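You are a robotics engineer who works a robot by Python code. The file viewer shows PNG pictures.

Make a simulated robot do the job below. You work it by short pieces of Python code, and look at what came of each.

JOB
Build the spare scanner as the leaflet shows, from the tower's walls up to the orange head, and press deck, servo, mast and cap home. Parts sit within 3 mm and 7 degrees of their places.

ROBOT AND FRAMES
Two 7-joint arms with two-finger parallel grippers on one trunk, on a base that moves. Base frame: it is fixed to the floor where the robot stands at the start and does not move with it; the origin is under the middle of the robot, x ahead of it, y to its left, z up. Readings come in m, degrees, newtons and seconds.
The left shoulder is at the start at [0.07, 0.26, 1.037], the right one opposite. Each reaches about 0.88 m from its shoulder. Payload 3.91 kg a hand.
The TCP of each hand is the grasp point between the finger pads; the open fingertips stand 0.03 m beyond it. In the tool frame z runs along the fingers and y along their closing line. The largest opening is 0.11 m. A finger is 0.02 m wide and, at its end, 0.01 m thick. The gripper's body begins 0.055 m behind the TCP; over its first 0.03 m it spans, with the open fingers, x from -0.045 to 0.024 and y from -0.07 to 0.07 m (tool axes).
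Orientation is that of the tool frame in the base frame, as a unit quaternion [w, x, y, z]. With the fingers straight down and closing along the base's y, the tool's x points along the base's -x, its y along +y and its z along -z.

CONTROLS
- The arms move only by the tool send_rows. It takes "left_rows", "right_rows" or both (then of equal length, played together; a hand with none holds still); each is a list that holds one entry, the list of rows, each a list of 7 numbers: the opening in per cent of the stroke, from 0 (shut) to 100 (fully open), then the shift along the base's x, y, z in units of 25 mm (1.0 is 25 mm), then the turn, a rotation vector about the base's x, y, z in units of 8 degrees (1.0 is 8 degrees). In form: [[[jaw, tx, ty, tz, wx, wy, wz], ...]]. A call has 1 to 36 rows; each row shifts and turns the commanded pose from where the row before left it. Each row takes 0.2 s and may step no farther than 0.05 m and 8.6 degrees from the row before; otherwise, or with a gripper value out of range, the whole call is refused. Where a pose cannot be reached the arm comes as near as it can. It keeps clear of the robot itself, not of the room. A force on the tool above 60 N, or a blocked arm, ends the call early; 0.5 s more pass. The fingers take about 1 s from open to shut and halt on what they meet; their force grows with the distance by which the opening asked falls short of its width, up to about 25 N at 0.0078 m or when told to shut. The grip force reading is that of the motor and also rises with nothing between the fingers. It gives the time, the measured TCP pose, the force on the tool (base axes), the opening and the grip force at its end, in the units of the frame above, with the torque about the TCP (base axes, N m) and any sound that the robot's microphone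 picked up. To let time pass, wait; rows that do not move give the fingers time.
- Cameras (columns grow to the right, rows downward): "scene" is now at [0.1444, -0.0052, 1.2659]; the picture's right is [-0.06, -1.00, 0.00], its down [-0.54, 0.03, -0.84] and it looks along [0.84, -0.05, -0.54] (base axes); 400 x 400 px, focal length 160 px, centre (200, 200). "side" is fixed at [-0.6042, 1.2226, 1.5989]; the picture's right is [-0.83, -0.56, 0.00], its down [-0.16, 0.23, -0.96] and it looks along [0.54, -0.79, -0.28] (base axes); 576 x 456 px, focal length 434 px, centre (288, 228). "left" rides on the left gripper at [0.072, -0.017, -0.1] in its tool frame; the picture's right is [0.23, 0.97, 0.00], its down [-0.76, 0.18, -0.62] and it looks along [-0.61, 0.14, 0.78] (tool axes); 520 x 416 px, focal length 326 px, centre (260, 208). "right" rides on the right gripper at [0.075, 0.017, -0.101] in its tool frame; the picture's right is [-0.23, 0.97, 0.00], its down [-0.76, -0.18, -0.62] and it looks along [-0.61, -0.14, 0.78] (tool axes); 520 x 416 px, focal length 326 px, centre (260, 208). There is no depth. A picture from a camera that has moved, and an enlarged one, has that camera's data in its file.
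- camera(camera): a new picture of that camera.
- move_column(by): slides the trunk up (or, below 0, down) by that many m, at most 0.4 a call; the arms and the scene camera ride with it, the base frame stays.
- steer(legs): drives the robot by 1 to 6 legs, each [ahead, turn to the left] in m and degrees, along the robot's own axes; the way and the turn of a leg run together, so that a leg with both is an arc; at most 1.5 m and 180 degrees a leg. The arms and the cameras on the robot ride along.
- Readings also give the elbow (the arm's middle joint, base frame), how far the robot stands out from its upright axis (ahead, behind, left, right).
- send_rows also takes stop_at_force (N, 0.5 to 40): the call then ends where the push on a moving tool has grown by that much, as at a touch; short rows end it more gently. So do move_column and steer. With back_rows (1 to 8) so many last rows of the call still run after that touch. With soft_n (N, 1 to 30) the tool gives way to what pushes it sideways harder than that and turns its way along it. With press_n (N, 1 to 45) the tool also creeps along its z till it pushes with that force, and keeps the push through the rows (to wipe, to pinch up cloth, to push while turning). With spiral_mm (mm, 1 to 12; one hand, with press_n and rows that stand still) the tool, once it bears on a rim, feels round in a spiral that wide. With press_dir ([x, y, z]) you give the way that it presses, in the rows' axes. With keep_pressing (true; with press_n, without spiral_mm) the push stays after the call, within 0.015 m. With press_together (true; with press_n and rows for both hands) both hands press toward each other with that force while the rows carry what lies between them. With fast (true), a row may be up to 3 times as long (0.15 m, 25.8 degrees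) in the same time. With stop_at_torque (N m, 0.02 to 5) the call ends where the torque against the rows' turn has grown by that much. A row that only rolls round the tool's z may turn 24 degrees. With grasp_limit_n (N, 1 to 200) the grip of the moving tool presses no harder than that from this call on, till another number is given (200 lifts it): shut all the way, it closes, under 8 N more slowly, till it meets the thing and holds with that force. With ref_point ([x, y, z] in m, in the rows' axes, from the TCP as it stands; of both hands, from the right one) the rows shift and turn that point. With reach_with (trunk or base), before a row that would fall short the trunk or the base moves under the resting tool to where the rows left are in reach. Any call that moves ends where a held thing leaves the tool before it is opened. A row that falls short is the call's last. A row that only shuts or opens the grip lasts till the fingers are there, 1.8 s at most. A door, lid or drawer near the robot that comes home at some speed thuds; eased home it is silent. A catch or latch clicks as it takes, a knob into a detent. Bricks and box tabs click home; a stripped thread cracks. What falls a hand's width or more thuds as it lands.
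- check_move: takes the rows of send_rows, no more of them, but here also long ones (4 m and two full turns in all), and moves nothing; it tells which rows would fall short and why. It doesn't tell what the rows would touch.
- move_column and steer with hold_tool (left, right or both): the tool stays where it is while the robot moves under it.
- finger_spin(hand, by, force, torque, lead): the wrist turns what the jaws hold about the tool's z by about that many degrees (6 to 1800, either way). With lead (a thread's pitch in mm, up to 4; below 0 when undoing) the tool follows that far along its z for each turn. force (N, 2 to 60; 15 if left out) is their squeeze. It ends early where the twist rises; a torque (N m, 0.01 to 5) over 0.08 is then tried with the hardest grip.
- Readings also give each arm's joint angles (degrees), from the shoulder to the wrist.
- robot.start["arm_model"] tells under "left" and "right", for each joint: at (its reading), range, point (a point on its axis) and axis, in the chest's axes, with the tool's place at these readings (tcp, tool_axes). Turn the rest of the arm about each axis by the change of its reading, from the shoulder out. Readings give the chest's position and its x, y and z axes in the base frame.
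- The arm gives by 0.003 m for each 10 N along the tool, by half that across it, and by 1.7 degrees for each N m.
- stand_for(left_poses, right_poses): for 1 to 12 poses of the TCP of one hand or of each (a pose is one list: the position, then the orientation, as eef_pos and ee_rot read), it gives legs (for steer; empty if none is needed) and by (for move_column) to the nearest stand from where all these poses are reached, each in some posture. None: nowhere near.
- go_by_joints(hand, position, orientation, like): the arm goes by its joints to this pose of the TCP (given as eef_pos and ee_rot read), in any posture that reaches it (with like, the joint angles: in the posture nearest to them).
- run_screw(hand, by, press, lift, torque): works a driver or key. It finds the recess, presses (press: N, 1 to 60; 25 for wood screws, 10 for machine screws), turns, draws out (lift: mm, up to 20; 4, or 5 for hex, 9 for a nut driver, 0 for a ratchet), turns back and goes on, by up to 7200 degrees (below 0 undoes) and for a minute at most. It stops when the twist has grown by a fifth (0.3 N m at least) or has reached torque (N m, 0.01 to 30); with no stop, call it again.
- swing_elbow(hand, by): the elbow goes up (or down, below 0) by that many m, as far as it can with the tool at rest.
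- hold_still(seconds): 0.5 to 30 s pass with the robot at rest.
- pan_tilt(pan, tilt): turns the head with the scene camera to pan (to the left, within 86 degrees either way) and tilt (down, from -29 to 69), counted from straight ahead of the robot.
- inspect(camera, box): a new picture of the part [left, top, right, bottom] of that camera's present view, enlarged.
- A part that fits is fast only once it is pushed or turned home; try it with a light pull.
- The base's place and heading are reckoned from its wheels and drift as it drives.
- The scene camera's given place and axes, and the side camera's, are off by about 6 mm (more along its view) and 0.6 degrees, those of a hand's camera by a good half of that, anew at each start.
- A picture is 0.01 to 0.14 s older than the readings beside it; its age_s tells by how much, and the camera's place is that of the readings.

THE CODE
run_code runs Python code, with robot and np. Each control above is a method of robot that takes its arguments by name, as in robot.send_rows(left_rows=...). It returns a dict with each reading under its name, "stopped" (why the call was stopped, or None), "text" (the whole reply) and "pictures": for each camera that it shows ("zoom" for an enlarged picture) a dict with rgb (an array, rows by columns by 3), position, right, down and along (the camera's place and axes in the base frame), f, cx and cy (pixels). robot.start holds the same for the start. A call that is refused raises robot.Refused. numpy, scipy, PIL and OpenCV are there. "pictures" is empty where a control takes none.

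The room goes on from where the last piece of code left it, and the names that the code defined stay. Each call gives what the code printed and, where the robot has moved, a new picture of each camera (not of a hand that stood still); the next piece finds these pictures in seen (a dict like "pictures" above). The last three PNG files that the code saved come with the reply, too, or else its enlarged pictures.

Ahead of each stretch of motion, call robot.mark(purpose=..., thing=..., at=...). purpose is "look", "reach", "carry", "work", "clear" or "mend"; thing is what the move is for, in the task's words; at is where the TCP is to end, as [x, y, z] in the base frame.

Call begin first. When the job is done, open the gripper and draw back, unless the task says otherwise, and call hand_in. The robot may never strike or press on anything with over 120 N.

Request:
begin()

```text
The code runs in /workdir/runs/start0.
t: 0.0
left_eef_pos: [0.5884, 0.2329, 1.07]
left_ee_rot: [0.0, 0.0, 1.0, 0.0]
left_contact_force: [0.5, -0.2, -1.1]
left_ft_torque: [0.02, -0.04, 0.02]
left_finger_gap: 0.1099
left_finger_force: 0.1
left_joint angles: [136.3, 9.8, -134.6, 65.4, -83.7, 54.4, 129.8]
left_elbow: [0.3443, 0.3015, 1.2941]
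right_eef_pos: [0.3529, -0.1576, 1.0421]
right_ee_rot: [0.001, 0.0, 1.0, 0.001]
right_contact_force: [0.2, 0.3, -0.1]
right_ft_torque: [0.01, -0.01, 0.01]
right_finger_gap: 0.1101
right_finger_force: 0.1
right_joint angles: [135.6, 27.3, -87.5, 127.9, -80.9, 46.0, -164.5]
right_elbow: [0.3154, -0.4085, 1.2851]
trunk travel left (down, up): [-0.547, 0.393]
robot x, y, heading: [0.0002, -0.005, 0.0]
stands out: [0.642, 0.284, 0.385, 0.468]
chest position: [0.0008, -0.0001, 1.0364]
chest axes: [[1.0, 0.0, -0.0002], [0.0, 1.0, 0.0], [0.0002, 0.0, 1.0]]
head pan, tilt: [-3.2, 32.4]
at 0 s; pictures: scene, right, left, side
```

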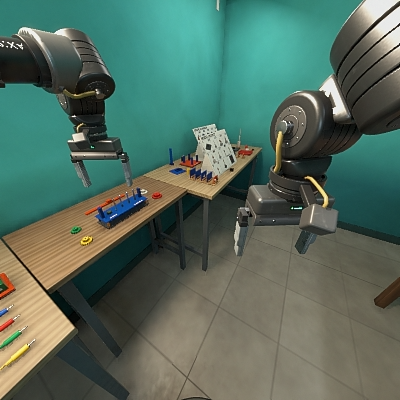

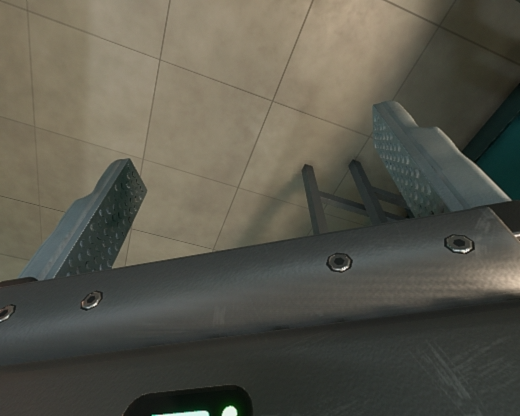

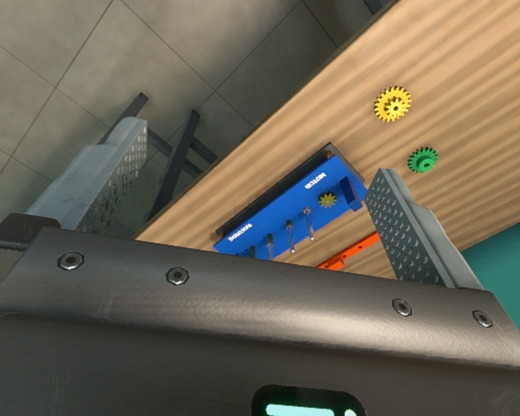

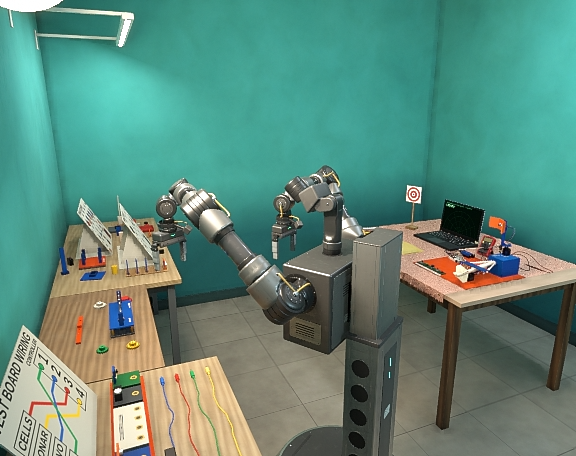

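```python
from PIL import Image
import json
def save(p,name):
    Image.fromarray(p['rgb'].astype(np.uint8)).save(name)
print(robot.start.keys())
print({k:v for k,v in robot.start['pictures']['scene'].items() if k!='rgb'})
r=robot.inspect(camera='scene',box=[150,110,270,200]); save(r['pictures']['zoom'],'a.png'); print(r['text'])
r=robot.inspect(camera='side',box=[45,185,185,305]); save(r['pictures']['zoom'],'b.png')
r=robot.inspect(camera='side',box=[395,175,570,310]); save(r['pictures']['zoom'],'c.png')
print(robot.start['arm_model'])
```

```text
dict_keys(['stopped', 'text', 't', 'left_eef_pos', 'left_ee_rot', 'left_contact_force', 'left_ft_torque', 'left_finger_gap', 'left_finger_force', 'left_joint angles', 'left_elbow', 'right_eef_pos', 'right_ee_rot', 'right_contact_force', 'right_ft_torque', 'right_finger_gap', 'right_finger_force', 'right_joint angles', 'right_elbow', 'trunk travel left (down, up)', 'robot x, y, heading', 'stands out', 'chest position', 'chest axes', 'head pan, tilt', 'pictures', 'arm_model'])
{'position': array([ 0.1444, -0.0052,  1.2659]), 'right': array([-0.055 , -0.9985,  0.    ]), 'down': array([-0.5355,  0.0295, -0.844 ]), 'along': array([ 0.8428, -0.0464, -0.5363]), 'f': 159.9, 'cx': 200.0, 'cy': 200.0, 'age_s': 0.042}
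3.33 times; it has an f, cx and cy of its own
{'left': {'at': [136.35, 9.81, -134.6, 65.41, -83.65, 54.44, 129.8], 'range': [[-66.0, 170.0], [-23.0, 147.0], [-147.0, 147.0], [2.0, 144.0], [-84.0, 84.0], [-115.0, 115.0], [-172.0, 172.0]], 'point': [[0.0698, 0.1878, 0.0001], [0.0698, 0.2602, 0.0001], [0.147, 0.2795, 0.081], [0.3455, 0.3029, 0.2576], [0.5476, 0.1851, 0.268], [0.588, 0.2336, 0.2229], [0.588, 0.2335, 0.1679]], 'axis': [[0.0, -1.0, 0.0], [-0.7237, 0.0, 0.6901], [-0.6801, -0.1703, -0.7131], [0.4328, 0.6919, -0.578], [-0.3721, -0.4468, -0.8136], [-0.7682, 0.6402, -0.0002], [-0.0003, 0.0, 1.0]], 'slides': [False, False, False, False, False, False, False], 'tcp': [0.588, 0.2335, 0.0329], 'tool_axes': [[-1.0, 0.0, -0.0003], [0.0, 1.0, 0.0], [0.0003, 0.0, -1.0]]}, 'right': {'at': [135.65, 27.32, -87.53, 127.95, -80.86, 46.04, -164.51], 'range': [[-66.0, 170.0], [-23.0, 147.0], [-147.0, 147.0], [2.0, 144.0], [-84.0, 84.0], [-115.0, 115.0], [-172.0, 172.0]], 'point': [[0.0698, -0.1878, 0.0001], [0.0698, -0.2601, 0.0001], [0.1403, -0.3122, 0.0722], [0.3138, -0.4063, 0.2516], [0.2989, -0.1726, 0.2489], [0.3527, -0.1576, 0.1952], [0.3528, -0.1575, 0.1402]], 'axis': [[0.0, -1.0, 0.0], [0.7152, 0.0, -0.6989], [0.621, -0.459, 0.6354], [-0.7284, -0.0383, 0.6841], [0.6678, 0.1839, 0.7213], [-0.2672, 0.9636, 0.0017], [0.0016, 0.0022, -1.0]], 'slides': [False, False, False, False, False, False, False], 'tcp': [0.353, -0.1572, 0.0052], 'tool_axes': [[-1.0, 0.0, -0.0016], [0.0, 1.0, 0.0022], [0.0016, 0.0022, -1.0]]}}
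at 0 s; pictures: a.png, b.png, c.png
```

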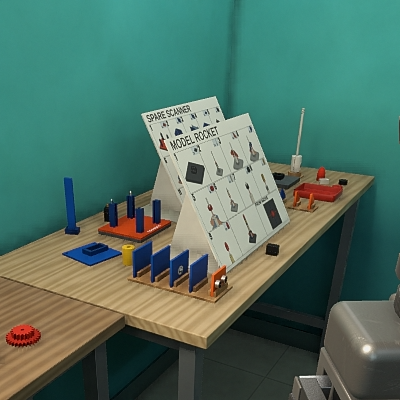

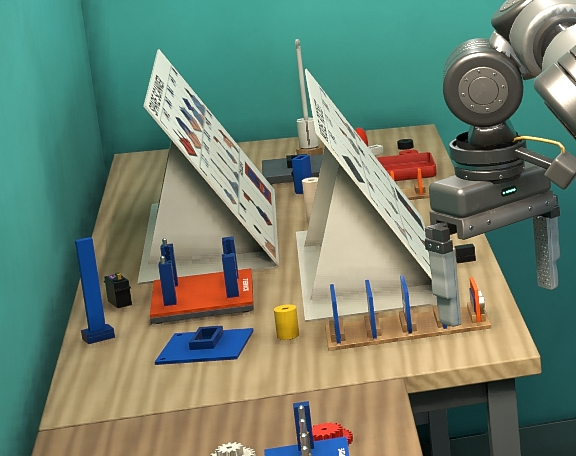

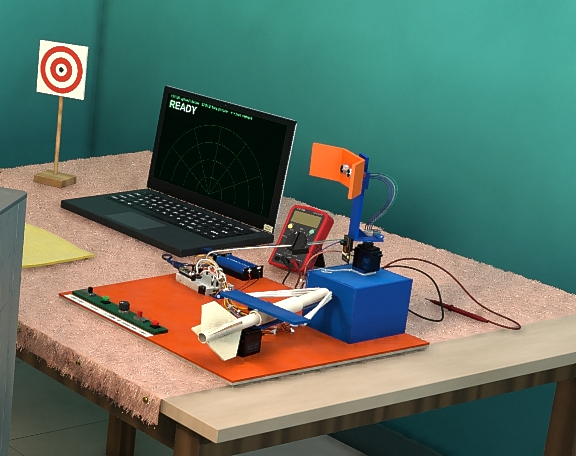

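```python
def ray(p,u,v):
    d=np.array(p['along'])+np.array(p['right'])*(u-p['cx'])/p['f']+np.array(p['down'])*(v-p['cy'])/p['f']
    return np.array(p['position'],float),d/np.linalg.norm(d)
def tri(*obs):
    A=np.zeros((3,3));b=np.zeros(3);rs=[]
    for p,u,v in obs:
        o,d=ray(p,u,v);M=np.eye(3)-np.outer(d,d);A+=M;b+=M@o;rs.append((o,M))
    x=np.linalg.solve(A,b)
    return x,[round(float(np.linalg.norm(M@(x-o))),4) for o,M in rs]
def onz(p,u,v,z):
    o,d=ray(p,u,v);return o+d*(z-o[2])/d[2]
def proj(p,X):
    d=np.array(X)-p['position'];z=d@p['along']
    return np.array([p['cx']+p['f']*(d@p['right'])/z,p['cy']+p['f']*(d@p['down'])/z])
np.set_printoptions(precision=4,suppress=True)
A=robot.inspect(camera='scene',box=[150,110,270,200])['pictures']['zoom']
B=robot.inspect(camera='side',box=[45,185,185,305])['pictures']['zoom']
for n,a,b in [('corner',(207,337),(540,357)),('far corner',(375,177),(434,125)),('masttop',(68,179),(84,239)),('yellow top',(129,247),(286,307)),('rod top',(303,108),(297,41))]:
    print(n,tri((A,*a),(B,*b)))
S=robot.start['pictures']['scene'];D=robot.start['pictures']['side']
r=robot.inspect(camera='side',box=[0,220,290,456]); save(r['pictures']['zoom'],'b.png')
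Image.fromarray(S['rgb']).resize((1000,1000),Image.LANCZOS).save('a.png')
```

```text
corner (array([ 0.9549, -0.1232,  0.7651]), [0.0086, 0.0086])
far corner (array([ 2.083 , -0.8736,  0.7454]), [0.0093, 0.0093])
masttop (array([1.4844, 0.1649, 0.9089]), [0.0096, 0.0096])
yellow top (array([1.2829, 0.0174, 0.8092]), [0.0089, 0.0089])
rod top (array([ 2.0491, -0.5624,  0.9816]), [0.0125, 0.0125])
at 0 s; pictures: b.png, a.png
```

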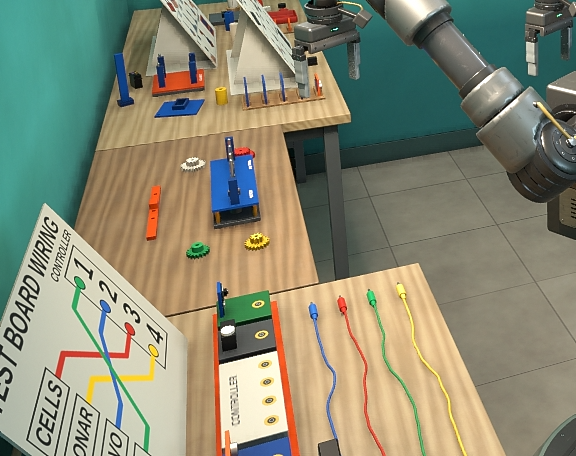

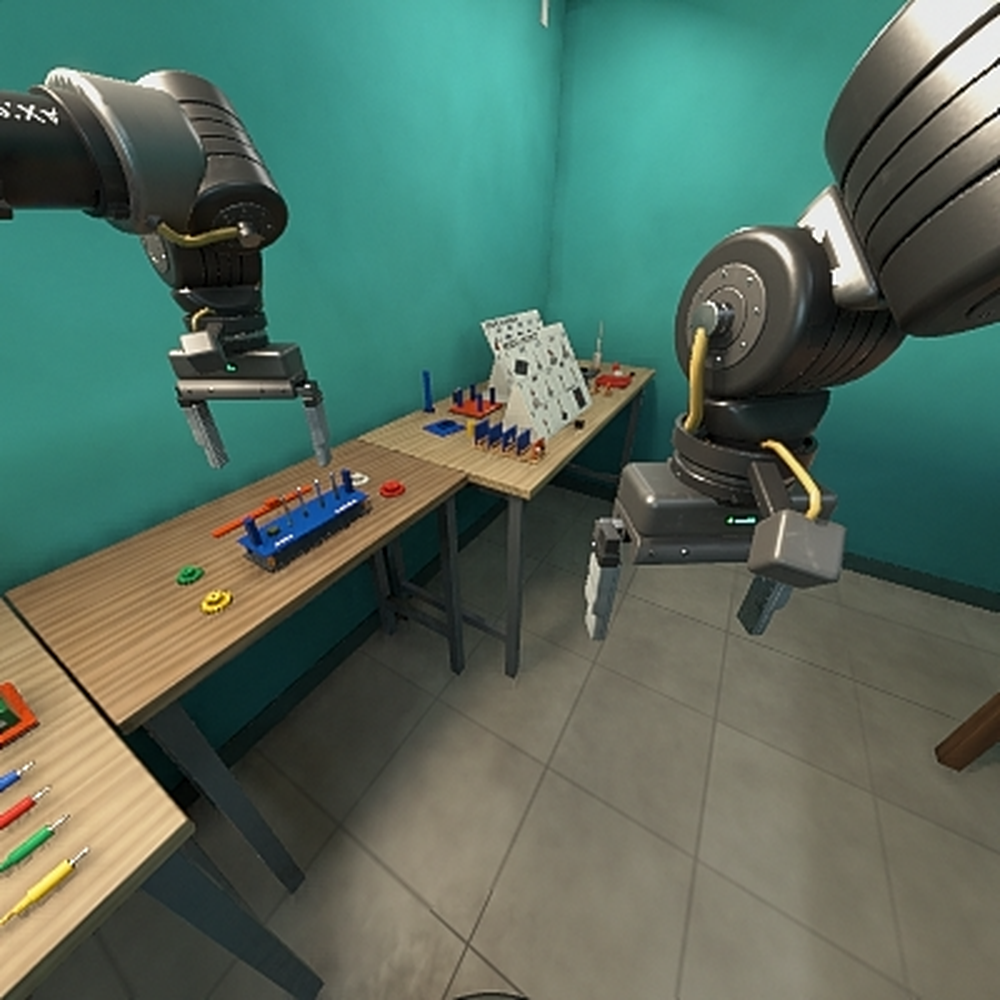

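```python
for z in (0.74,0.76):
  print(z)
  for n,a,b in [('corner',(207,337),(540,357)),('far corner',(375,177),(434,125)),('mastbase',(72,232),(98,337)),('yellow',(129,264),(286,335)),('deck',(92,256),(205,347)),('rackL',(128,281),(328,350)),('rackR',(216,303),(491,326)),('base',(135,235),(202,305))]:
    print(n,onz(A,*a,z),onz(B,*b,z))
z=.75
for n,a in [('wiring corner',(193,822)),('mid corner',(122,727)),('mid far',(467,474)),('backwall',(360,438)),('back',(5,594))]:
    print(n,onz(S,a[0]*.4,a[1]*.4,z))
print('leg',onz(S,955*.4,768*.4,0), onz(S,512*.4,677*.4,0),'wall',onz(S,399,244,0),onz(S,340,220,0))
for n,a in [('t',(461,303)),('t',(576,268)),('t',(360,232))]: print(onz(D,*a,.75))
print(onz(D,441,427,0),onz(D,431,312,0),onz(D,553,390,0))
r=robot.inspect(camera='side',box=[70,190,166,266]); save(r['pictures']['zoom'],'b.png')
r=robot.inspect(camera='side',box=[52,230,148,306]); save(r['pictures']['zoom'],'c.png')
r=robot.inspect(camera='scene',box=[160,120,227,187]); save(r['pictures']['zoom'],'a.png')
```

```text
0.74
corner [ 1.0129 -0.1302  0.74  ] [ 0.9835 -0.1525  0.74  ]
far corner [ 2.1391 -0.8996  0.74  ] [ 2.0701 -0.8633  0.74  ]
mastbase [1.6059 0.1821 0.74  ] [1.5368 0.1397 0.74  ]
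yellow [1.3708 0.0204 0.74  ] [ 1.3303 -0.0096  0.74  ]
deck [1.427  0.1147 0.74  ] [1.3831 0.0779 0.74  ]
rackL [1.2726 0.0222 0.74  ] [ 1.237  -0.0089  0.74  ]
rackR [ 1.152  -0.1662  0.74  ] [ 1.1234 -0.1904  0.74  ]
base [1.5722 0.0046 0.74  ] [ 1.5306 -0.011   0.74  ]
0.76
corner [ 0.9799 -0.1255  0.76  ] [ 0.9465 -0.1204  0.76  ]
far corner [ 2.0633 -0.8656  0.76  ] [ 2.0078 -0.8147  0.76  ]
mastbase [1.5503 0.175  0.76  ] [1.487  0.1649 0.76  ]
yellow [1.3242 0.0194 0.76  ] [1.2853 0.0191 0.76  ]
deck [1.3782 0.1101 0.76  ] [1.3368 0.1046 0.76  ]
rackL [1.2297 0.0212 0.76  ] [1.1941 0.0198 0.76  ]
rackR [ 1.1137 -0.16    0.76  ] [ 1.0831 -0.1575  0.76  ]
base [1.5179 0.0043 0.76  ] [1.4808 0.0177 0.76  ]
wiring corner [0.3369 0.3105 0.75  ]
mid corner [0.4445 0.4594 0.75  ]
mid far [1.0898 0.0314 0.75  ]
backwall [1.3471 0.3749 0.75  ]
back [0.6956 0.8352 0.75  ]
leg [ 0.6282 -1.3412  0.    ] [ 0.9847 -0.0933  0.    ] wall [ 1.1771 -2.1151  0.    ] [ 1.5795 -1.8136  0.    ]
[-0.2551 -0.6411  0.75  ]
[-0.658  -1.4207  0.75  ]
[ 0.578  -1.3828  0.75  ]
[-0.2126 -0.745   0.    ] [ 0.2104 -1.9872  0.    ] [-0.6636 -1.411   0.    ]
at 0 s; pictures: b.png, c.png, a.png
```

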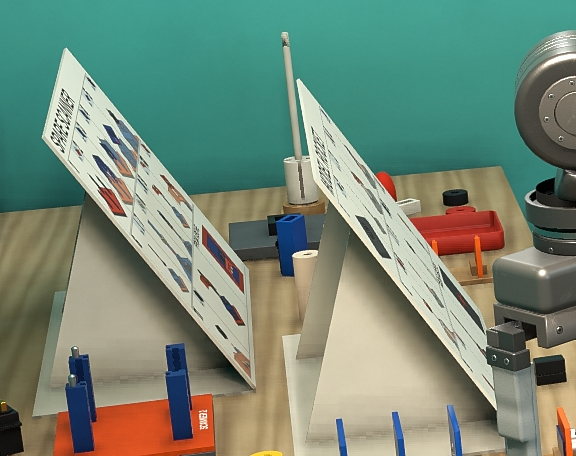

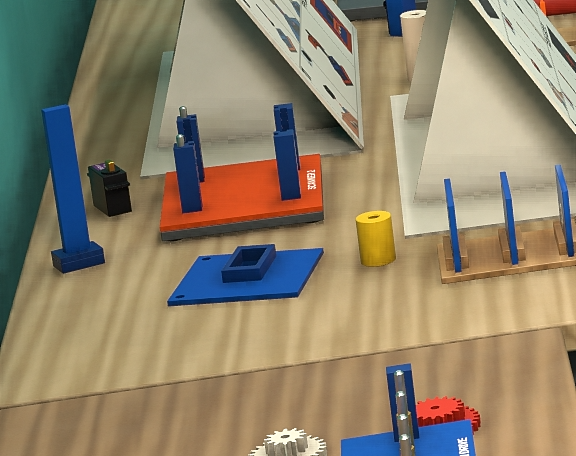

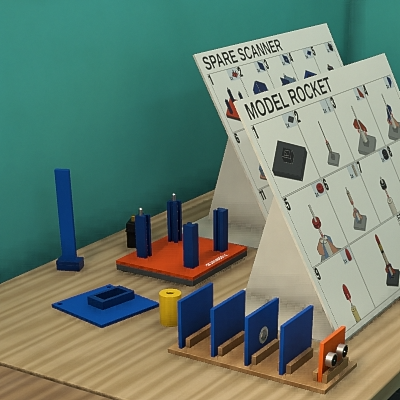

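```python
th=np.radians(56);U=np.array([np.cos(th),np.sin(th),0]);V=np.array([-np.sin(th),np.cos(th),0]);C0=np.array([0.98,-0.13,0])
def bf(X): 
    X=np.array(X)-C0;return np.array([X@U,X@V,X[2]])
for n,a,b in [('scanner TL',(141,113),(141,108)),('scanner TR',(216,96),(158,49)),('rocket TL',(164,140),(315,135)),('rocket TR',(248,113),(307,68)),('black',(272,249),(465,253)),('red tray',(318,191),(402,163)),('blk ring',(343,182),(405,144)),('white tube',(296,163),(307,133)),('servo',(107,213),(119,290)),('head',(219,281),(477,298)),('base',(135,228),(202,297)),('mast',(72,230),(98,333))]:
    x,e=tri((A,*a),(B,*b));print(n,bf(x),e)
for n,b in [('blue block',(302,192)),('cream',(311,215))]: print(n,bf(onz(B,*b,.75)))
r=robot.inspect(camera='side',box=[230,190,500,456]); save(r['pictures']['zoom'],'b.png')
Z=r['pictures']['zoom']
for X in [(0,0,1.036),(0,0,.85),(0.15,0.15,.85),(0.1,0.15,.85),(-.1,0.15,.85),(0.28,0,.3),(0.2,-.2,.3),(-.2,0,1.2)]: print(X,proj(Z,X))
r=robot.inspect(camera='scene',box=[140,140,280,280]); save(r['pictures']['zoom'],'a.png')
```

```text
scanner TL [ 0.4554 -0.4749  1.0315] [0.014, 0.014]
scanner TR [ 0.4549 -0.9072  1.0281] [0.012, 0.012]
rocket TL [ 0.2299 -0.2168  1.0324] [0.0123, 0.0123]
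rocket TR [ 0.2291 -0.6409  1.0314] [0.0102, 0.0102]
black [ 0.038  -0.4025  0.7763] [0.0089, 0.0089]
red tray [ 0.0895 -0.9207  0.783 ] [0.0073, 0.0073]
blk ring [ 0.0695 -1.1467  0.7598] [0.0093, 0.0093]
white tube [ 0.2415 -1.1387  0.8028] [0.011, 0.011]
servo [ 0.5093 -0.3796  0.7911] [0.0098, 0.0098]
head [ 0.0491 -0.1358  0.7979] [0.0077, 0.0077]
base [ 0.4041 -0.359   0.7735] [0.0103, 0.0103]
mast [ 0.5278 -0.2513  0.7782] [0.0106, 0.0106]
blue block [ 0.2602 -0.8883  0.75  ]
cream [ 0.2492 -0.7448  0.75  ]
(0, 0, 1.036) [252.3348 148.4363]
(0, 0, 0.85) [249.0096 233.6997]
(0.15, 0.15, 0.85) [145.902  243.6617]
(0.1, 0.15, 0.85) [167.0325 251.0656]
(-0.1, 0.15, 0.85) [260.1186 283.6821]
(0.28, 0, 0.3) [138.3482 403.9679]
(0.2, -0.2, 0.3) [208.3389 370.6817]
(-0.2, 0, 1.2) [358.2544  86.2641]
at 0 s; pictures: b.png, a.png
```

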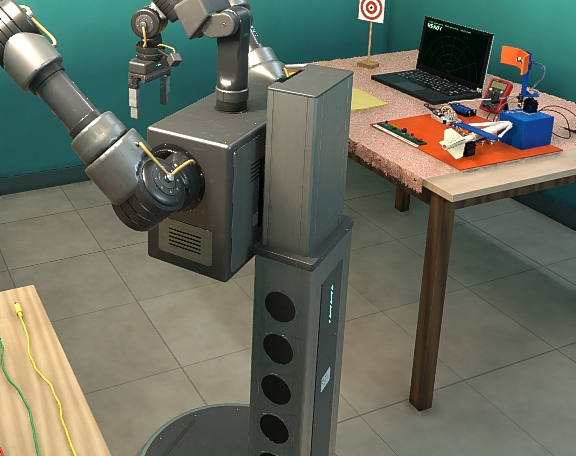

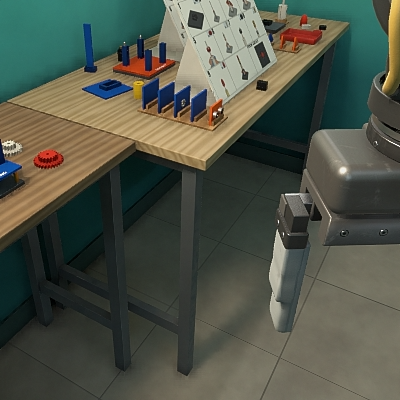

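```python
from scipy.spatial.transform import Rotation as Rot
from scipy.optimize import least_squares
AM=robot.start['arm_model']
def fk(hand,q):
    m=AM[hand];R=np.eye(3);t=np.zeros(3);pts=[]
    for i in range(7):
        p=np.array(m['point'][i]);a=np.array(m['axis'][i]);a=a/np.linalg.norm(a)
        pts.append(R@p+t)
        Ri=Rot.from_rotvec(a*np.radians(q[i]-m['at'][i])).as_matrix()
        t=t+R@(p-Ri@p);R=R@Ri
    return R@np.array(m['tcp'])+t,R@np.array(m['tool_axes']).T,np.array(pts)
def ik(hand,P,Rt,q0):
    m=AM[hand];lo,hi=np.array(m['range']).T
    def f(q):
        p,R,_=fk(hand,q)
        return np.r_[(p-P)*100,Rot.from_matrix(R@Rt.T).as_rotvec()*20,(q-q0)*0.0005]
    s=least_squares(f,np.clip(q0,lo+1.1,hi-1.1),bounds=(lo+1,hi-1));return s.x,np.linalg.norm(s.fun[:6])
def wf(u,v,z): return C0+U*u+V*v+np.array([0,0,z])
def Rdown(yaw): return Rot.from_euler('z',yaw,degrees=True).as_matrix()@np.diag([-1.,1,-1])
def quat(R): 
    x,y,z,w=Rot.from_matrix(R).as_quat();return [w,x,y,z]
def q2R(q): return Rot.from_quat([q[1],q[2],q[3],q[0]]).as_matrix()
q0=np.array(AM['left']['at'])
for (ur,vr,zc) in [(-0.12,-0.45,1.2),(-0.12,-0.55,1.2)]:
  print(ur,vr,zc)
  for n,(u,v,z) in dict(rackA=(0.09,-0.14,.82),rackB=(.25,-.14,.82),base=(.41,-.36,.82),top=(.41,-.36,1.06),mast=(.55,-.27,.9),servo=(.52,-.39,.79)).items():
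    out=[]
    for yaw in (-90,0,90,180):
        q,e=ik('left',np.array([u-ur,v-vr,z-zc]),Rdown(yaw),q0 if yaw<60 else q0-np.array([0,0,0,0,0,0,250]));out.append((yaw,round(e,2),np.round(q).astype(int).tolist()))
    print(n,out)
r=robot.inspect(camera='scene',box=[184,160,224,200]); save(r['pictures']['zoom'],'a.png')
r=robot.inspect(camera='scene',box=[222,135,262,175]); save(r['pictures']['zoom'],'b.png')
```

```text
-0.12 -0.45 1.2
rackA [(-90, np.float64(4.0), [91, 46, -146, 143, -47, -34, 79]), (0, np.float64(4.0), [91, 46, -146, 143, -47, -34, 169]), (90, np.float64(4.0), [91, 46, -146, 143, -47, -34, -101]), (180, np.float64(4.0), [91, 46, -146, 143, -47, -34, -11])]
rackB [(-90, np.float64(0.0), [102, 40, -140, 128, -49, -17, 78]), (0, np.float64(0.0), [101, 41, -139, 128, -51, -17, 167]), (90, np.float64(0.0), [101, 41, -139, 128, -51, -17, -103]), (180, np.float64(0.0), [100, 42, -137, 128, -52, -17, -13])]
base [(-90, np.float64(0.0), [100, 1, -137, 89, -43, 11, 88]), (0, np.float64(0.0), [94, 6, -123, 87, -57, 6, 171]), (90, np.float64(0.0), [96, 5, -127, 87, -53, 7, -97]), (180, np.float64(0.0), [90, 8, -116, 85, -64, 2, -12])]
top [(-90, np.float64(0.0), [126, 6, -126, 96, -56, 33, 88]), (0, np.float64(0.0), [115, 11, -106, 93, -77, 24, 171]), (90, np.float64(0.0), [122, 9, -117, 95, -66, 29, -95]), (180, np.float64(0.0), [117, 10, -109, 93, -75, 25, -8])]
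mast [(-90, np.float64(0.0), [103, 2, -146, 58, -44, 38, 66]), (0, np.float64(0.0), [99, 4, -132, 52, -61, 31, 143]), (90, np.float64(0.0), [100, 4, -136, 54, -56, 33, -124]), (180, np.float64(0.0), [95, 5, -119, 46, -72, 23, -47])]
servo [(-90, np.float64(0.0), [89, -12, -146, 45, -43, 35, 73]), (0, np.float64(0.0), [85, -11, -135, 38, -56, 30, 151]), (90, np.float64(0.0), [86, -12, -139, 40, -52, 31, -115]), (180, np.float64(0.0), [80, -13, -123, 25, -67, 22, -44])]
-0.12 -0.55 1.2
rackA [(-90, np.float64(0.91), [101, 77, -146, 143, -56, -31, 54]), (0, np.float64(0.91), [101, 77, -146, 143, -56, -31, 144]), (90, np.float64(0.91), [101, 77, -146, 143, -56, -31, -126]), (180, np.float64(0.91), [101, 77, -146, 143, -56, -31, -36])]
rackB [(-90, np.float64(0.0), [107, 57, -146, 123, -49, -13, 56]), (0, np.float64(0.0), [107, 57, -146, 123, -49, -13, 146]), (90, np.float64(0.0), [107, 57, -146, 123, -49, -13, -124]), (180, np.float64(0.0), [105, 58, -143, 123, -51, -13, -34])]
base [(-90, np.float64(0.0), [102, 14, -140, 95, -42, 8, 80]), (0, np.float64(0.0), [97, 18, -129, 94, -53, 4, 165]), (90, np.float64(0.0), [98, 18, -131, 94, -51, 5, -104]), (180, np.float64(0.0), [93, 21, -120, 93, -61, 1, -19])]
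top [(-90, np.float64(0.0), [129, 18, -131, 103, -56, 30, 80]), (0, np.float64(0.0), [124, 22, -121, 101, -67, 27, 167]), (90, np.float64(0.0), [125, 21, -123, 102, -65, 28, -103]), (180, np.float64(0.0), [120, 23, -115, 101, -73, 25, -15])]
mast [(-90, np.float64(0.0), [104, 12, -146, 60, -46, 36, 55]), (0, np.float64(0.0), [100, 14, -134, 55, -59, 31, 136]), (90, np.float64(0.0), [101, 14, -138, 57, -55, 33, -131]), (180, np.float64(0.0), [96, 16, -121, 50, -70, 23, -53])]
servo [(-90, np.float64(0.0), [93, 1, -146, 58, -39, 28, 70]), (0, np.float64(0.0), [88, 4, -131, 53, -54, 22, 147]), (90, np.float64(0.0), [89, 3, -135, 55, -50, 24, -119]), (180, np.float64(0.0), [84, 5, -118, 48, -64, 14, -42])]
at 0 s; pictures: a.png, b.png
```

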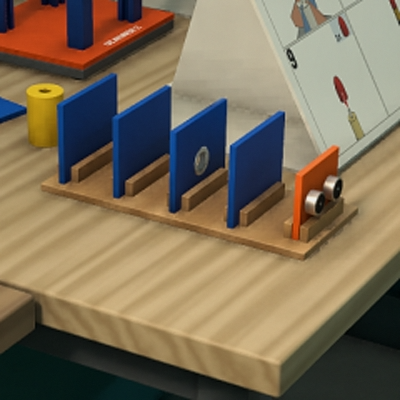

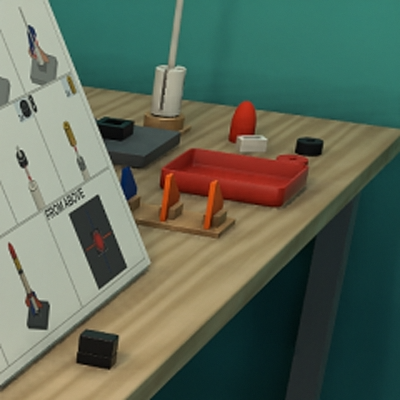

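```python
robot.mark(purpose='reach',thing='the spare scanner kit on the bench',at=wf(0.41,-0.24,1.27).tolist())
r=robot.move_column(by=0.2);print(r['stopped'])
r=robot.steer(legs=[[0.15,-34],[1.0,0],[0.346,90]]);print(r['text'])
robot.mark(purpose='look',thing='the leaflet',at=list(r['left_eef_pos']))
r=robot.pan_tilt(pan=0,tilt=60);print(r['text'])
```

```text
None
t: 14.1
left_eef_pos: [1.4199, 0.1044, 1.2694]
left_ee_rot: [-0.001, -0.476, 0.879, 0.0]
left_contact_force: [1.0, 0.2, 0.3]
left_ft_torque: [-0.04, -0.02, 0.02]
left_finger_gap: 0.1099
left_finger_force: 0.0
left_joint angles: [136.2, 9.8, -134.4, 65.1, -84.2, 54.3, 129.4]
left_elbow: [1.2279, -0.0612, 1.4953]
right_eef_pos: [1.6189, -0.3064, 1.2414]
right_ee_rot: [0.0, -0.476, 0.879, 0.002]
right_contact_force: [0.0, 0.1, -1.0]
right_ft_torque: [0.02, -0.04, 0.0]
right_finger_gap: 0.1101
right_finger_force: 0.1
right_joint angles: [135.6, 27.3, -87.5, 128.0, -80.8, 46.0, -164.4]
right_elbow: [1.8089, -0.4754, 1.4862]
trunk travel left (down, up): [-0.747, 0.193]
robot x, y, heading: [1.2963, -0.52, 56.8]
stands out: [0.643, 0.284, 0.386, 0.467]
chest position: [1.2952, -0.5181, 1.2373]
chest axes: [[0.5458, 0.8379, -0.0004], [-0.8379, 0.5458, -0.0004], [-0.0001, 0.0005, 1.0]]
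head pan, tilt: [-3.1, 32.4]
cut short: leg 3
t: 15.4
left_eef_pos: [1.4202, 0.104, 1.2697]
left_ee_rot: [-0.001, -0.476, 0.879, 0.0]
left_contact_force: [0.4, 0.5, -0.2]
left_ft_torque: [0.01, -0.04, 0.0]
left_finger_gap: 0.1099
left_finger_force: 0.1
left_joint angles: [136.2, 9.8, -134.4, 65.1, -84.2, 54.3, 129.4]
left_elbow: [1.2279, -0.0612, 1.4953]
right_eef_pos: [1.6192, -0.3068, 1.2414]
right_ee_rot: [0.0, -0.476, 0.879, 0.002]
right_contact_force: [-0.4, 0.3, 0.7]
right_ft_torque: [0.01, -0.02, 0.01]
right_finger_gap: 0.1101
right_finger_force: 0.0
right_joint angles: [135.6, 27.3, -87.6, 128.0, -80.8, 46.0, -164.4]
right_elbow: [1.8089, -0.4754, 1.4862]
trunk travel left (down, up): [-0.747, 0.193]
robot x, y, heading: [1.2963, -0.52, 56.8]
stands out: [0.643, 0.284, 0.385, 0.468]
chest position: [1.2955, -0.5186, 1.2373]
chest axes: [[0.5458, 0.8379, -0.0002], [-0.8379, 0.5458, 0.0], [0.0002, 0.0001, 1.0]]
head pan, tilt: [0.0, 60.1]
at 15 s; pictures: scene, right, left, side
```

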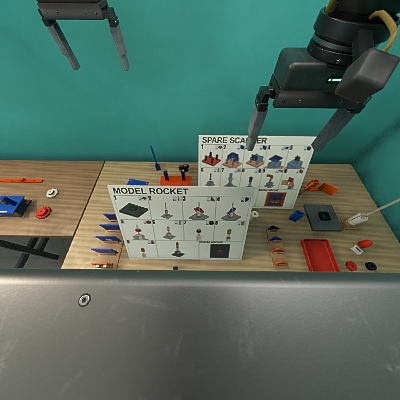

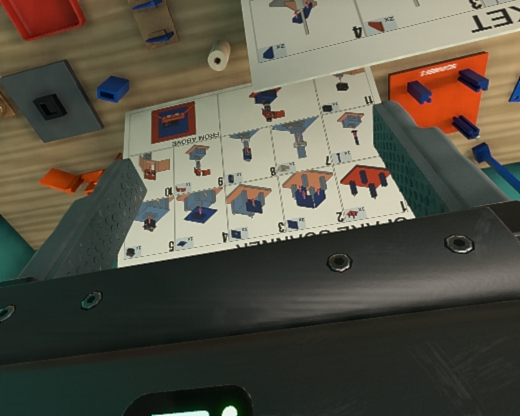

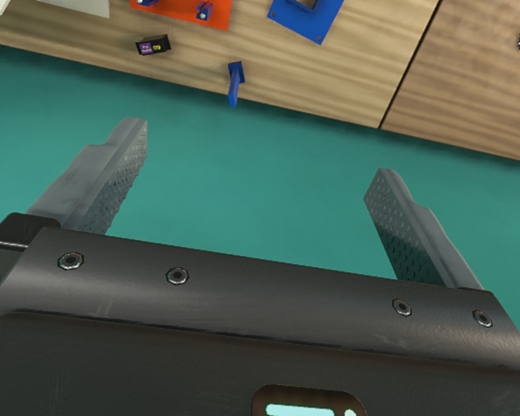

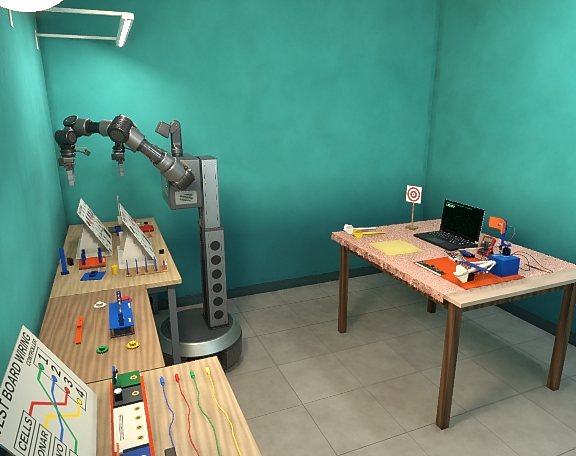

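```python
S1=seen['scene'];R1=seen['right'];L1=seen['left']
def zoom(cam,box,name=None,rot=False,scale=2):
    p=robot.inspect(camera=cam,box=[int(b) for b in box])['pictures']['zoom']
    if name:
        im=Image.fromarray(p['rgb'].astype(np.uint8))
        if scale!=1: im=im.resize((int(im.width*scale),int(im.height*scale)),Image.LANCZOS)
        if rot: im=im.rotate(180)
        im.save(name)
    return p
zoom('scene',[192,115,318,241],'a.png',scale=2.5)
zoom('right',[110,50,420,298],'b.png',rot=True,scale=2.5)
```

```text
at 15 s; pictures: a.png, b.png
```

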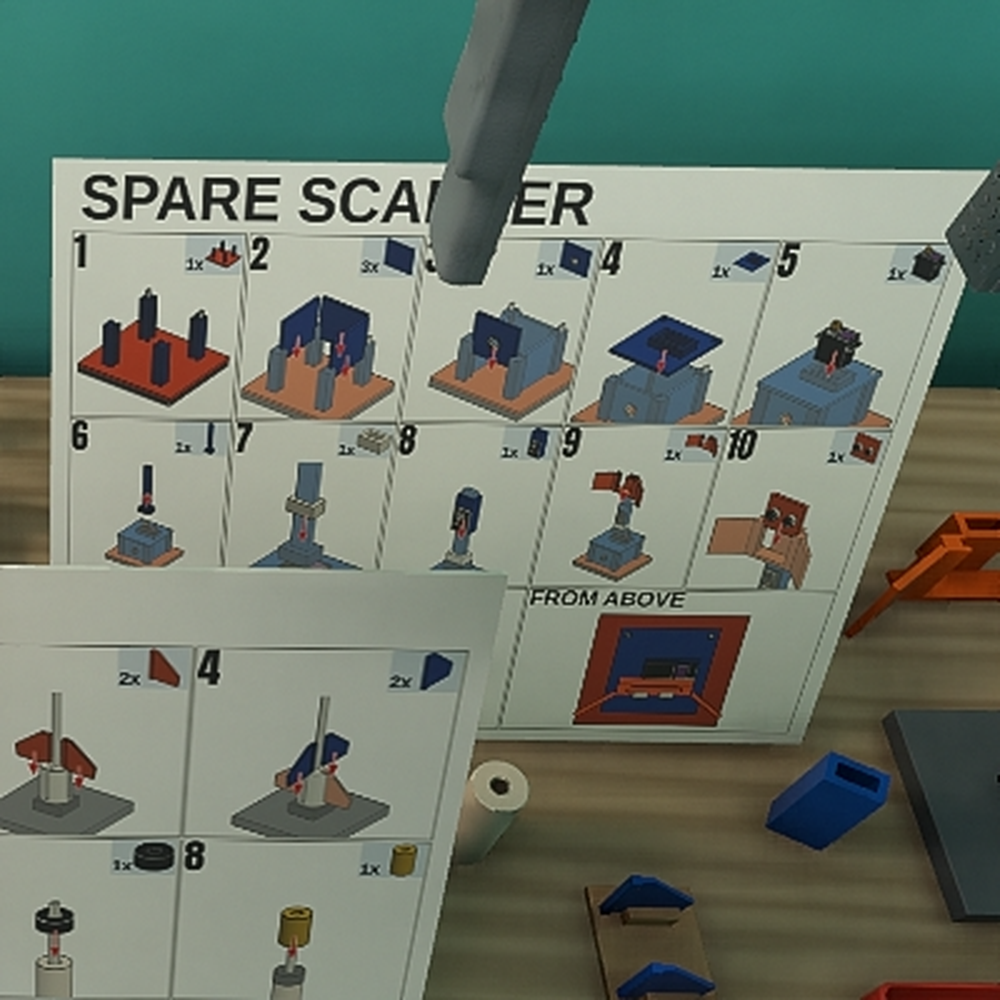

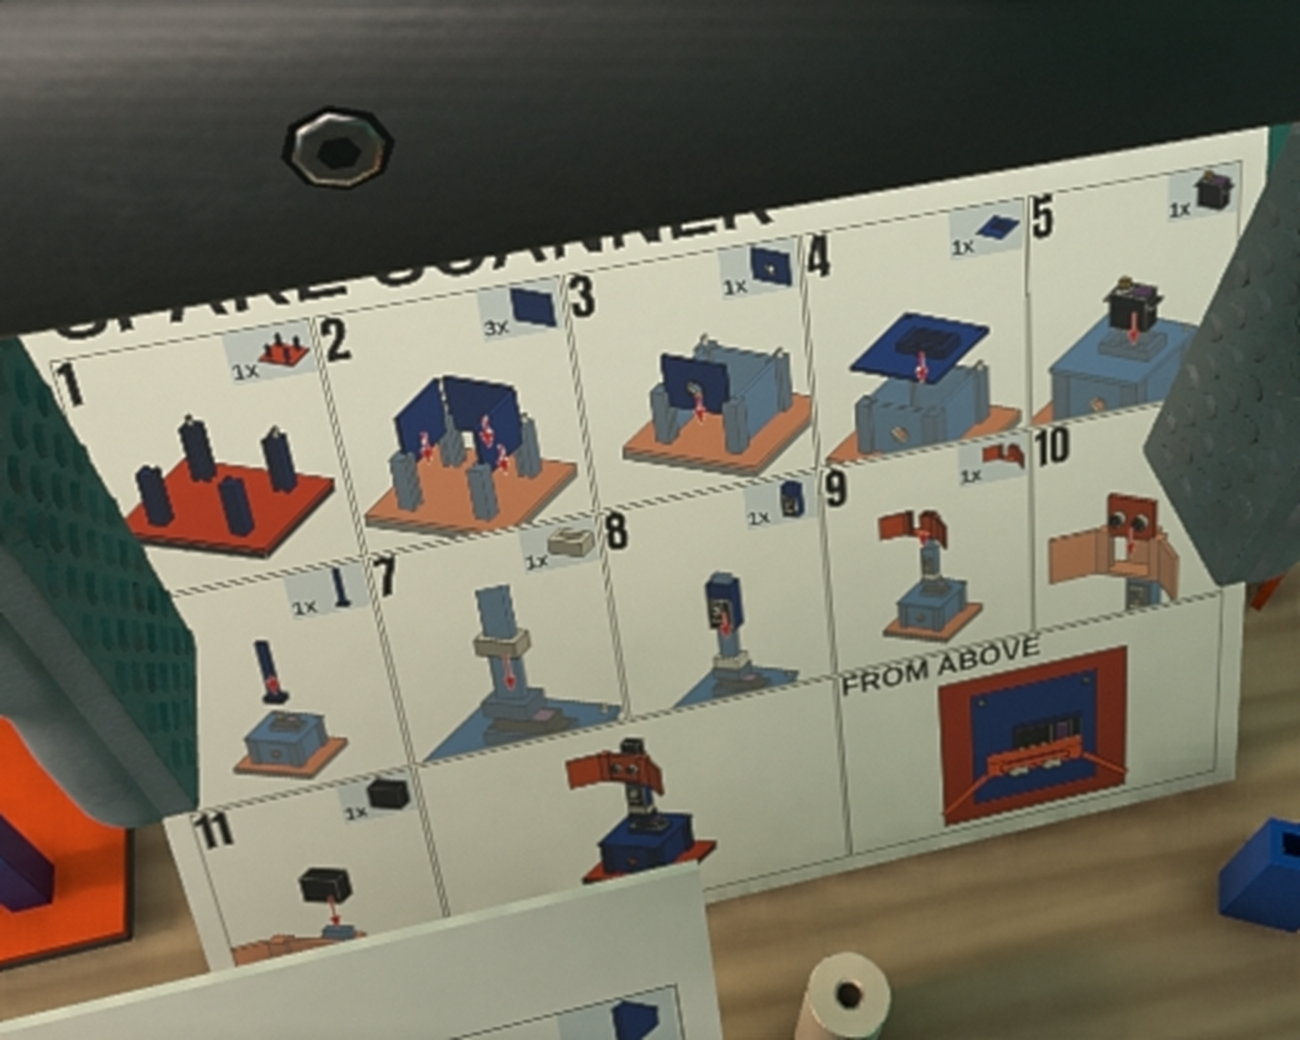

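```python
def rz(X,Y,w=80):
    # X,Y in the rotated big picture
    u=110+(1300-X)/1300*310;v=50+(1040-Y)/1040*248
    p=zoom('right',[u-w/2,v-w*.4,u+w/2,v+w*.4]);return Image.fromarray(p['rgb']).rotate(180)
def sheet(ims,name,cols=2,scale=1.4):
    w,h=ims[0].size;w=int(w*scale);h=int(h*scale);rows=(len(ims)+cols-1)//cols
    o=Image.new('RGB',(w*cols,h*rows))
    for i,m in enumerate(ims): o.paste(m.resize((w,h),Image.LANCZOS),((i%cols)*w,(i//cols)*h))
    o.save(name)
sheet([rz(470,430),rz(710,380),rz(920,350),rz(1130,300)],'a.png')
sheet([rz(290,690),rz(510,650),rz(730,590),rz(940,550)],'b.png')
sheet([rz(1110,530),rz(330,880),rz(640,810),rz(1030,730)],'c.png')
```

```text
at 15 s; pictures: a.png, b.png, c.png
```

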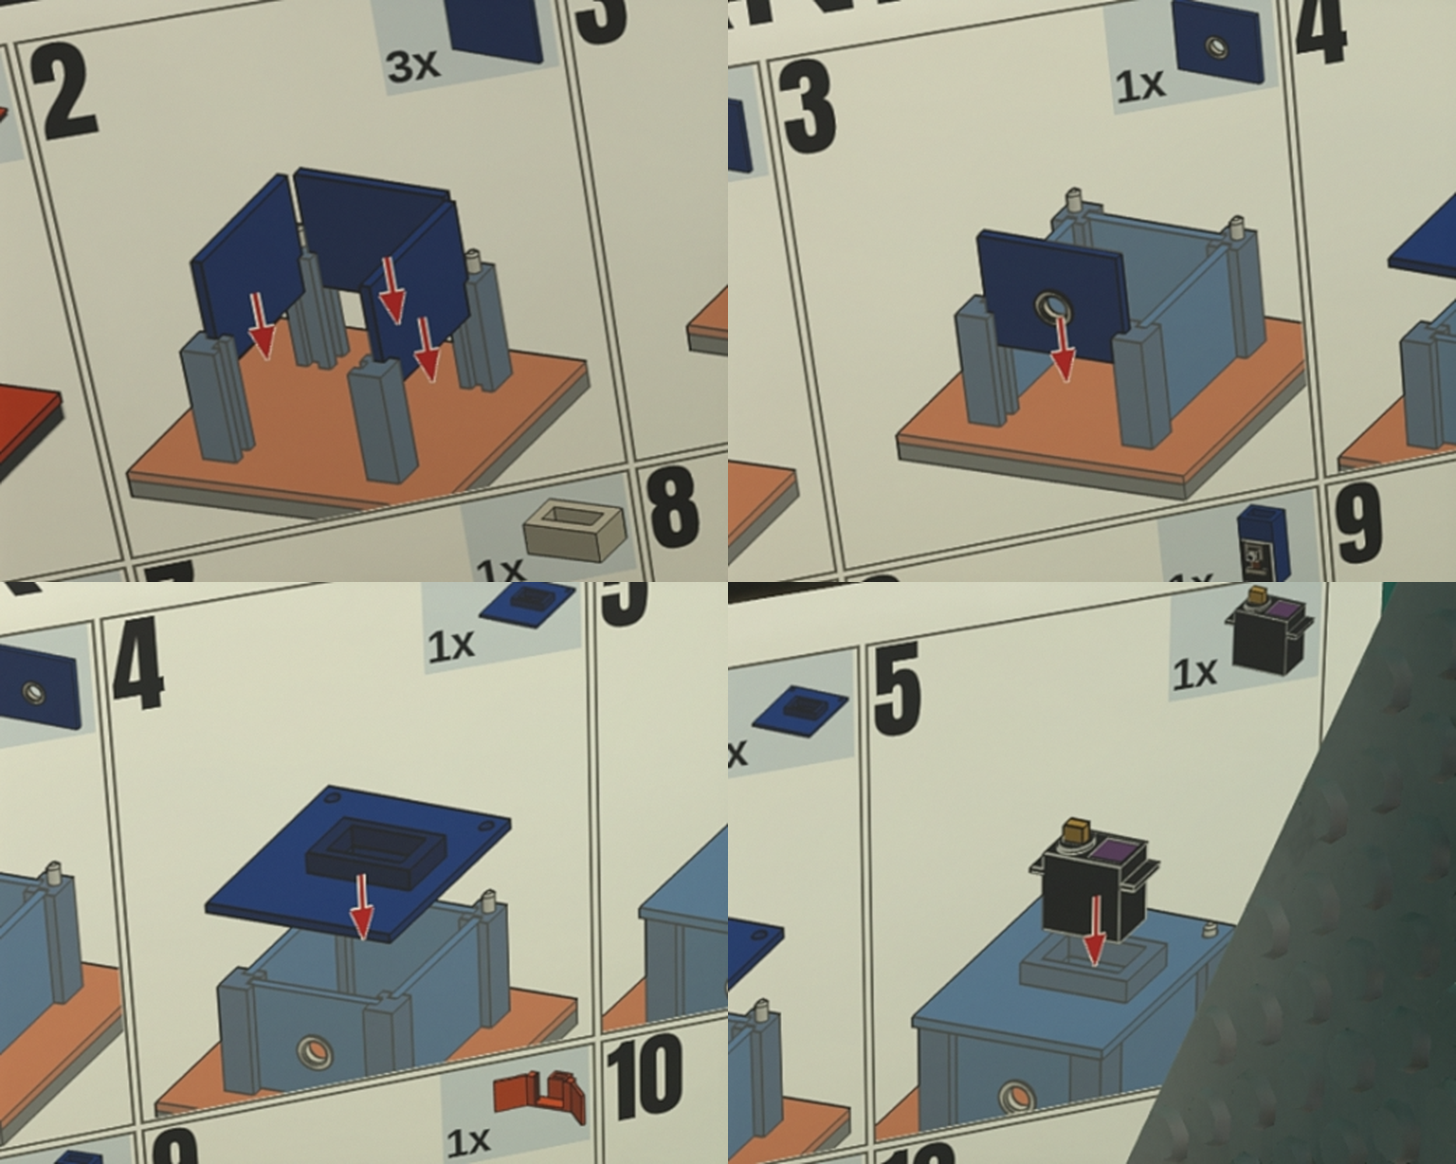

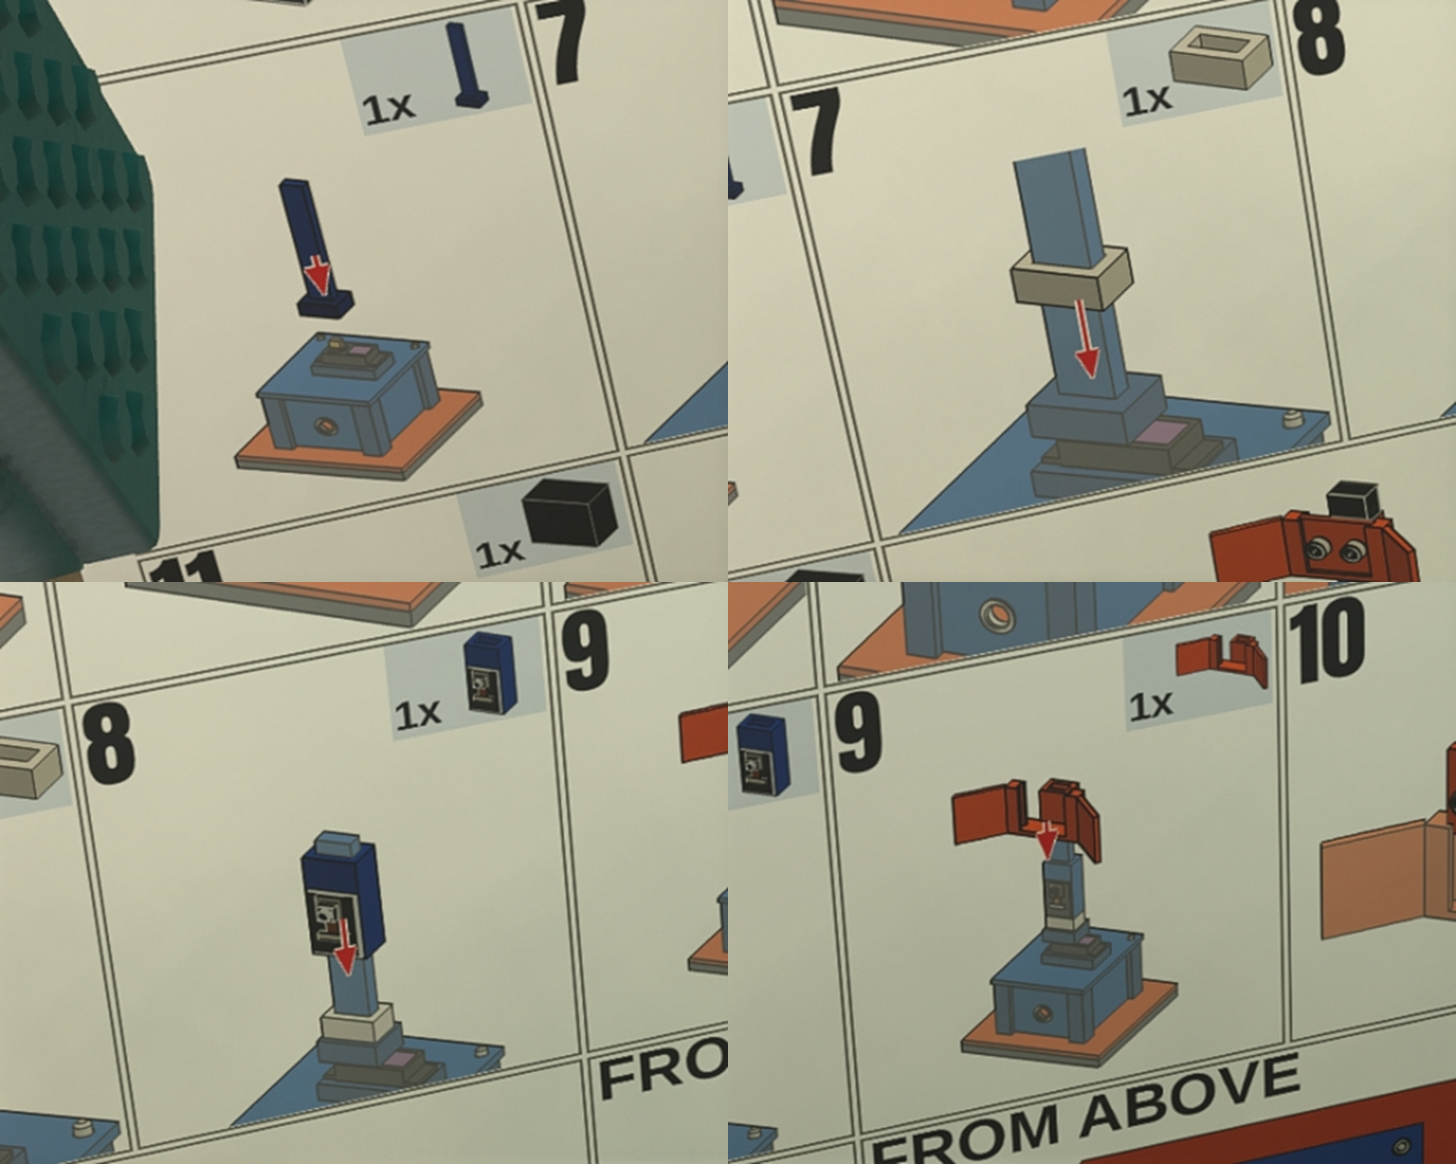

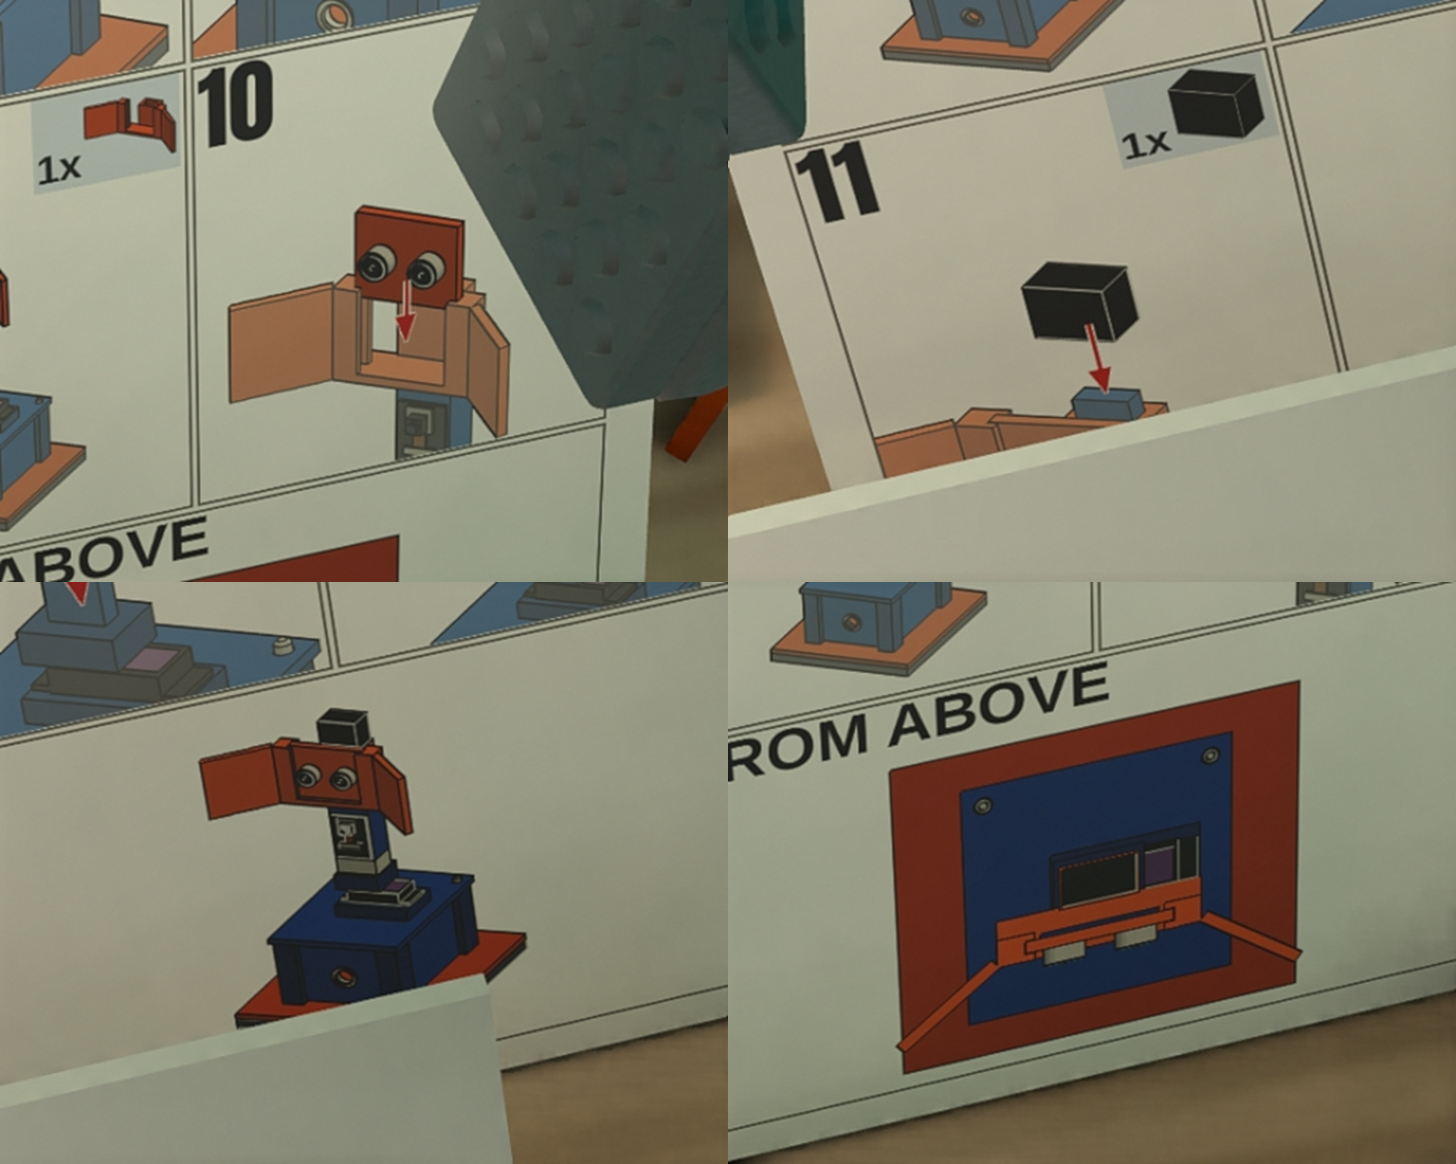

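```python
def Z_(cam,u,v,w,rot=False):
    asp={'scene':1,'side':456/576}.get(cam,.8);W,H={'scene':(400,400),'side':(576,456)}.get(cam,(520,416))
    h=w*asp;l=min(max(u-w/2,0),W-w);t=min(max(v-h/2,0),H-h)
    return zoom(cam,[round(l),round(t),round(l+w),round(t+h)])
def im(p): return Image.fromarray(p['rgb'].astype(np.uint8))
a=[Z_('scene',320,188,50),Z_('scene',297,215,50),Z_('scene',358,250,50),Z_('scene',165,168,70),Z_('scene',108,240,70),Z_('scene',176,262,50)]
sheet([im(p) for p in a],'a.png',cols=3,scale=1.25)
b=[Z_('right',445,95,130),Z_('right',110,90,80),Z_('right',75,175,90),Z_('right',485,150,80)]
sheet([im(p) for p in b],'b.png')
c=[Z_('left',155,40,80),Z_('left',235,80,80),Z_('left',305,35,90),Z_('left',185,40,120)]
sheet([im(p) for p in c],'c.png')
P1=dict(a=a,b=b,c=c)
```

```text
at 15 s; pictures: a.png, b.png, c.png
```

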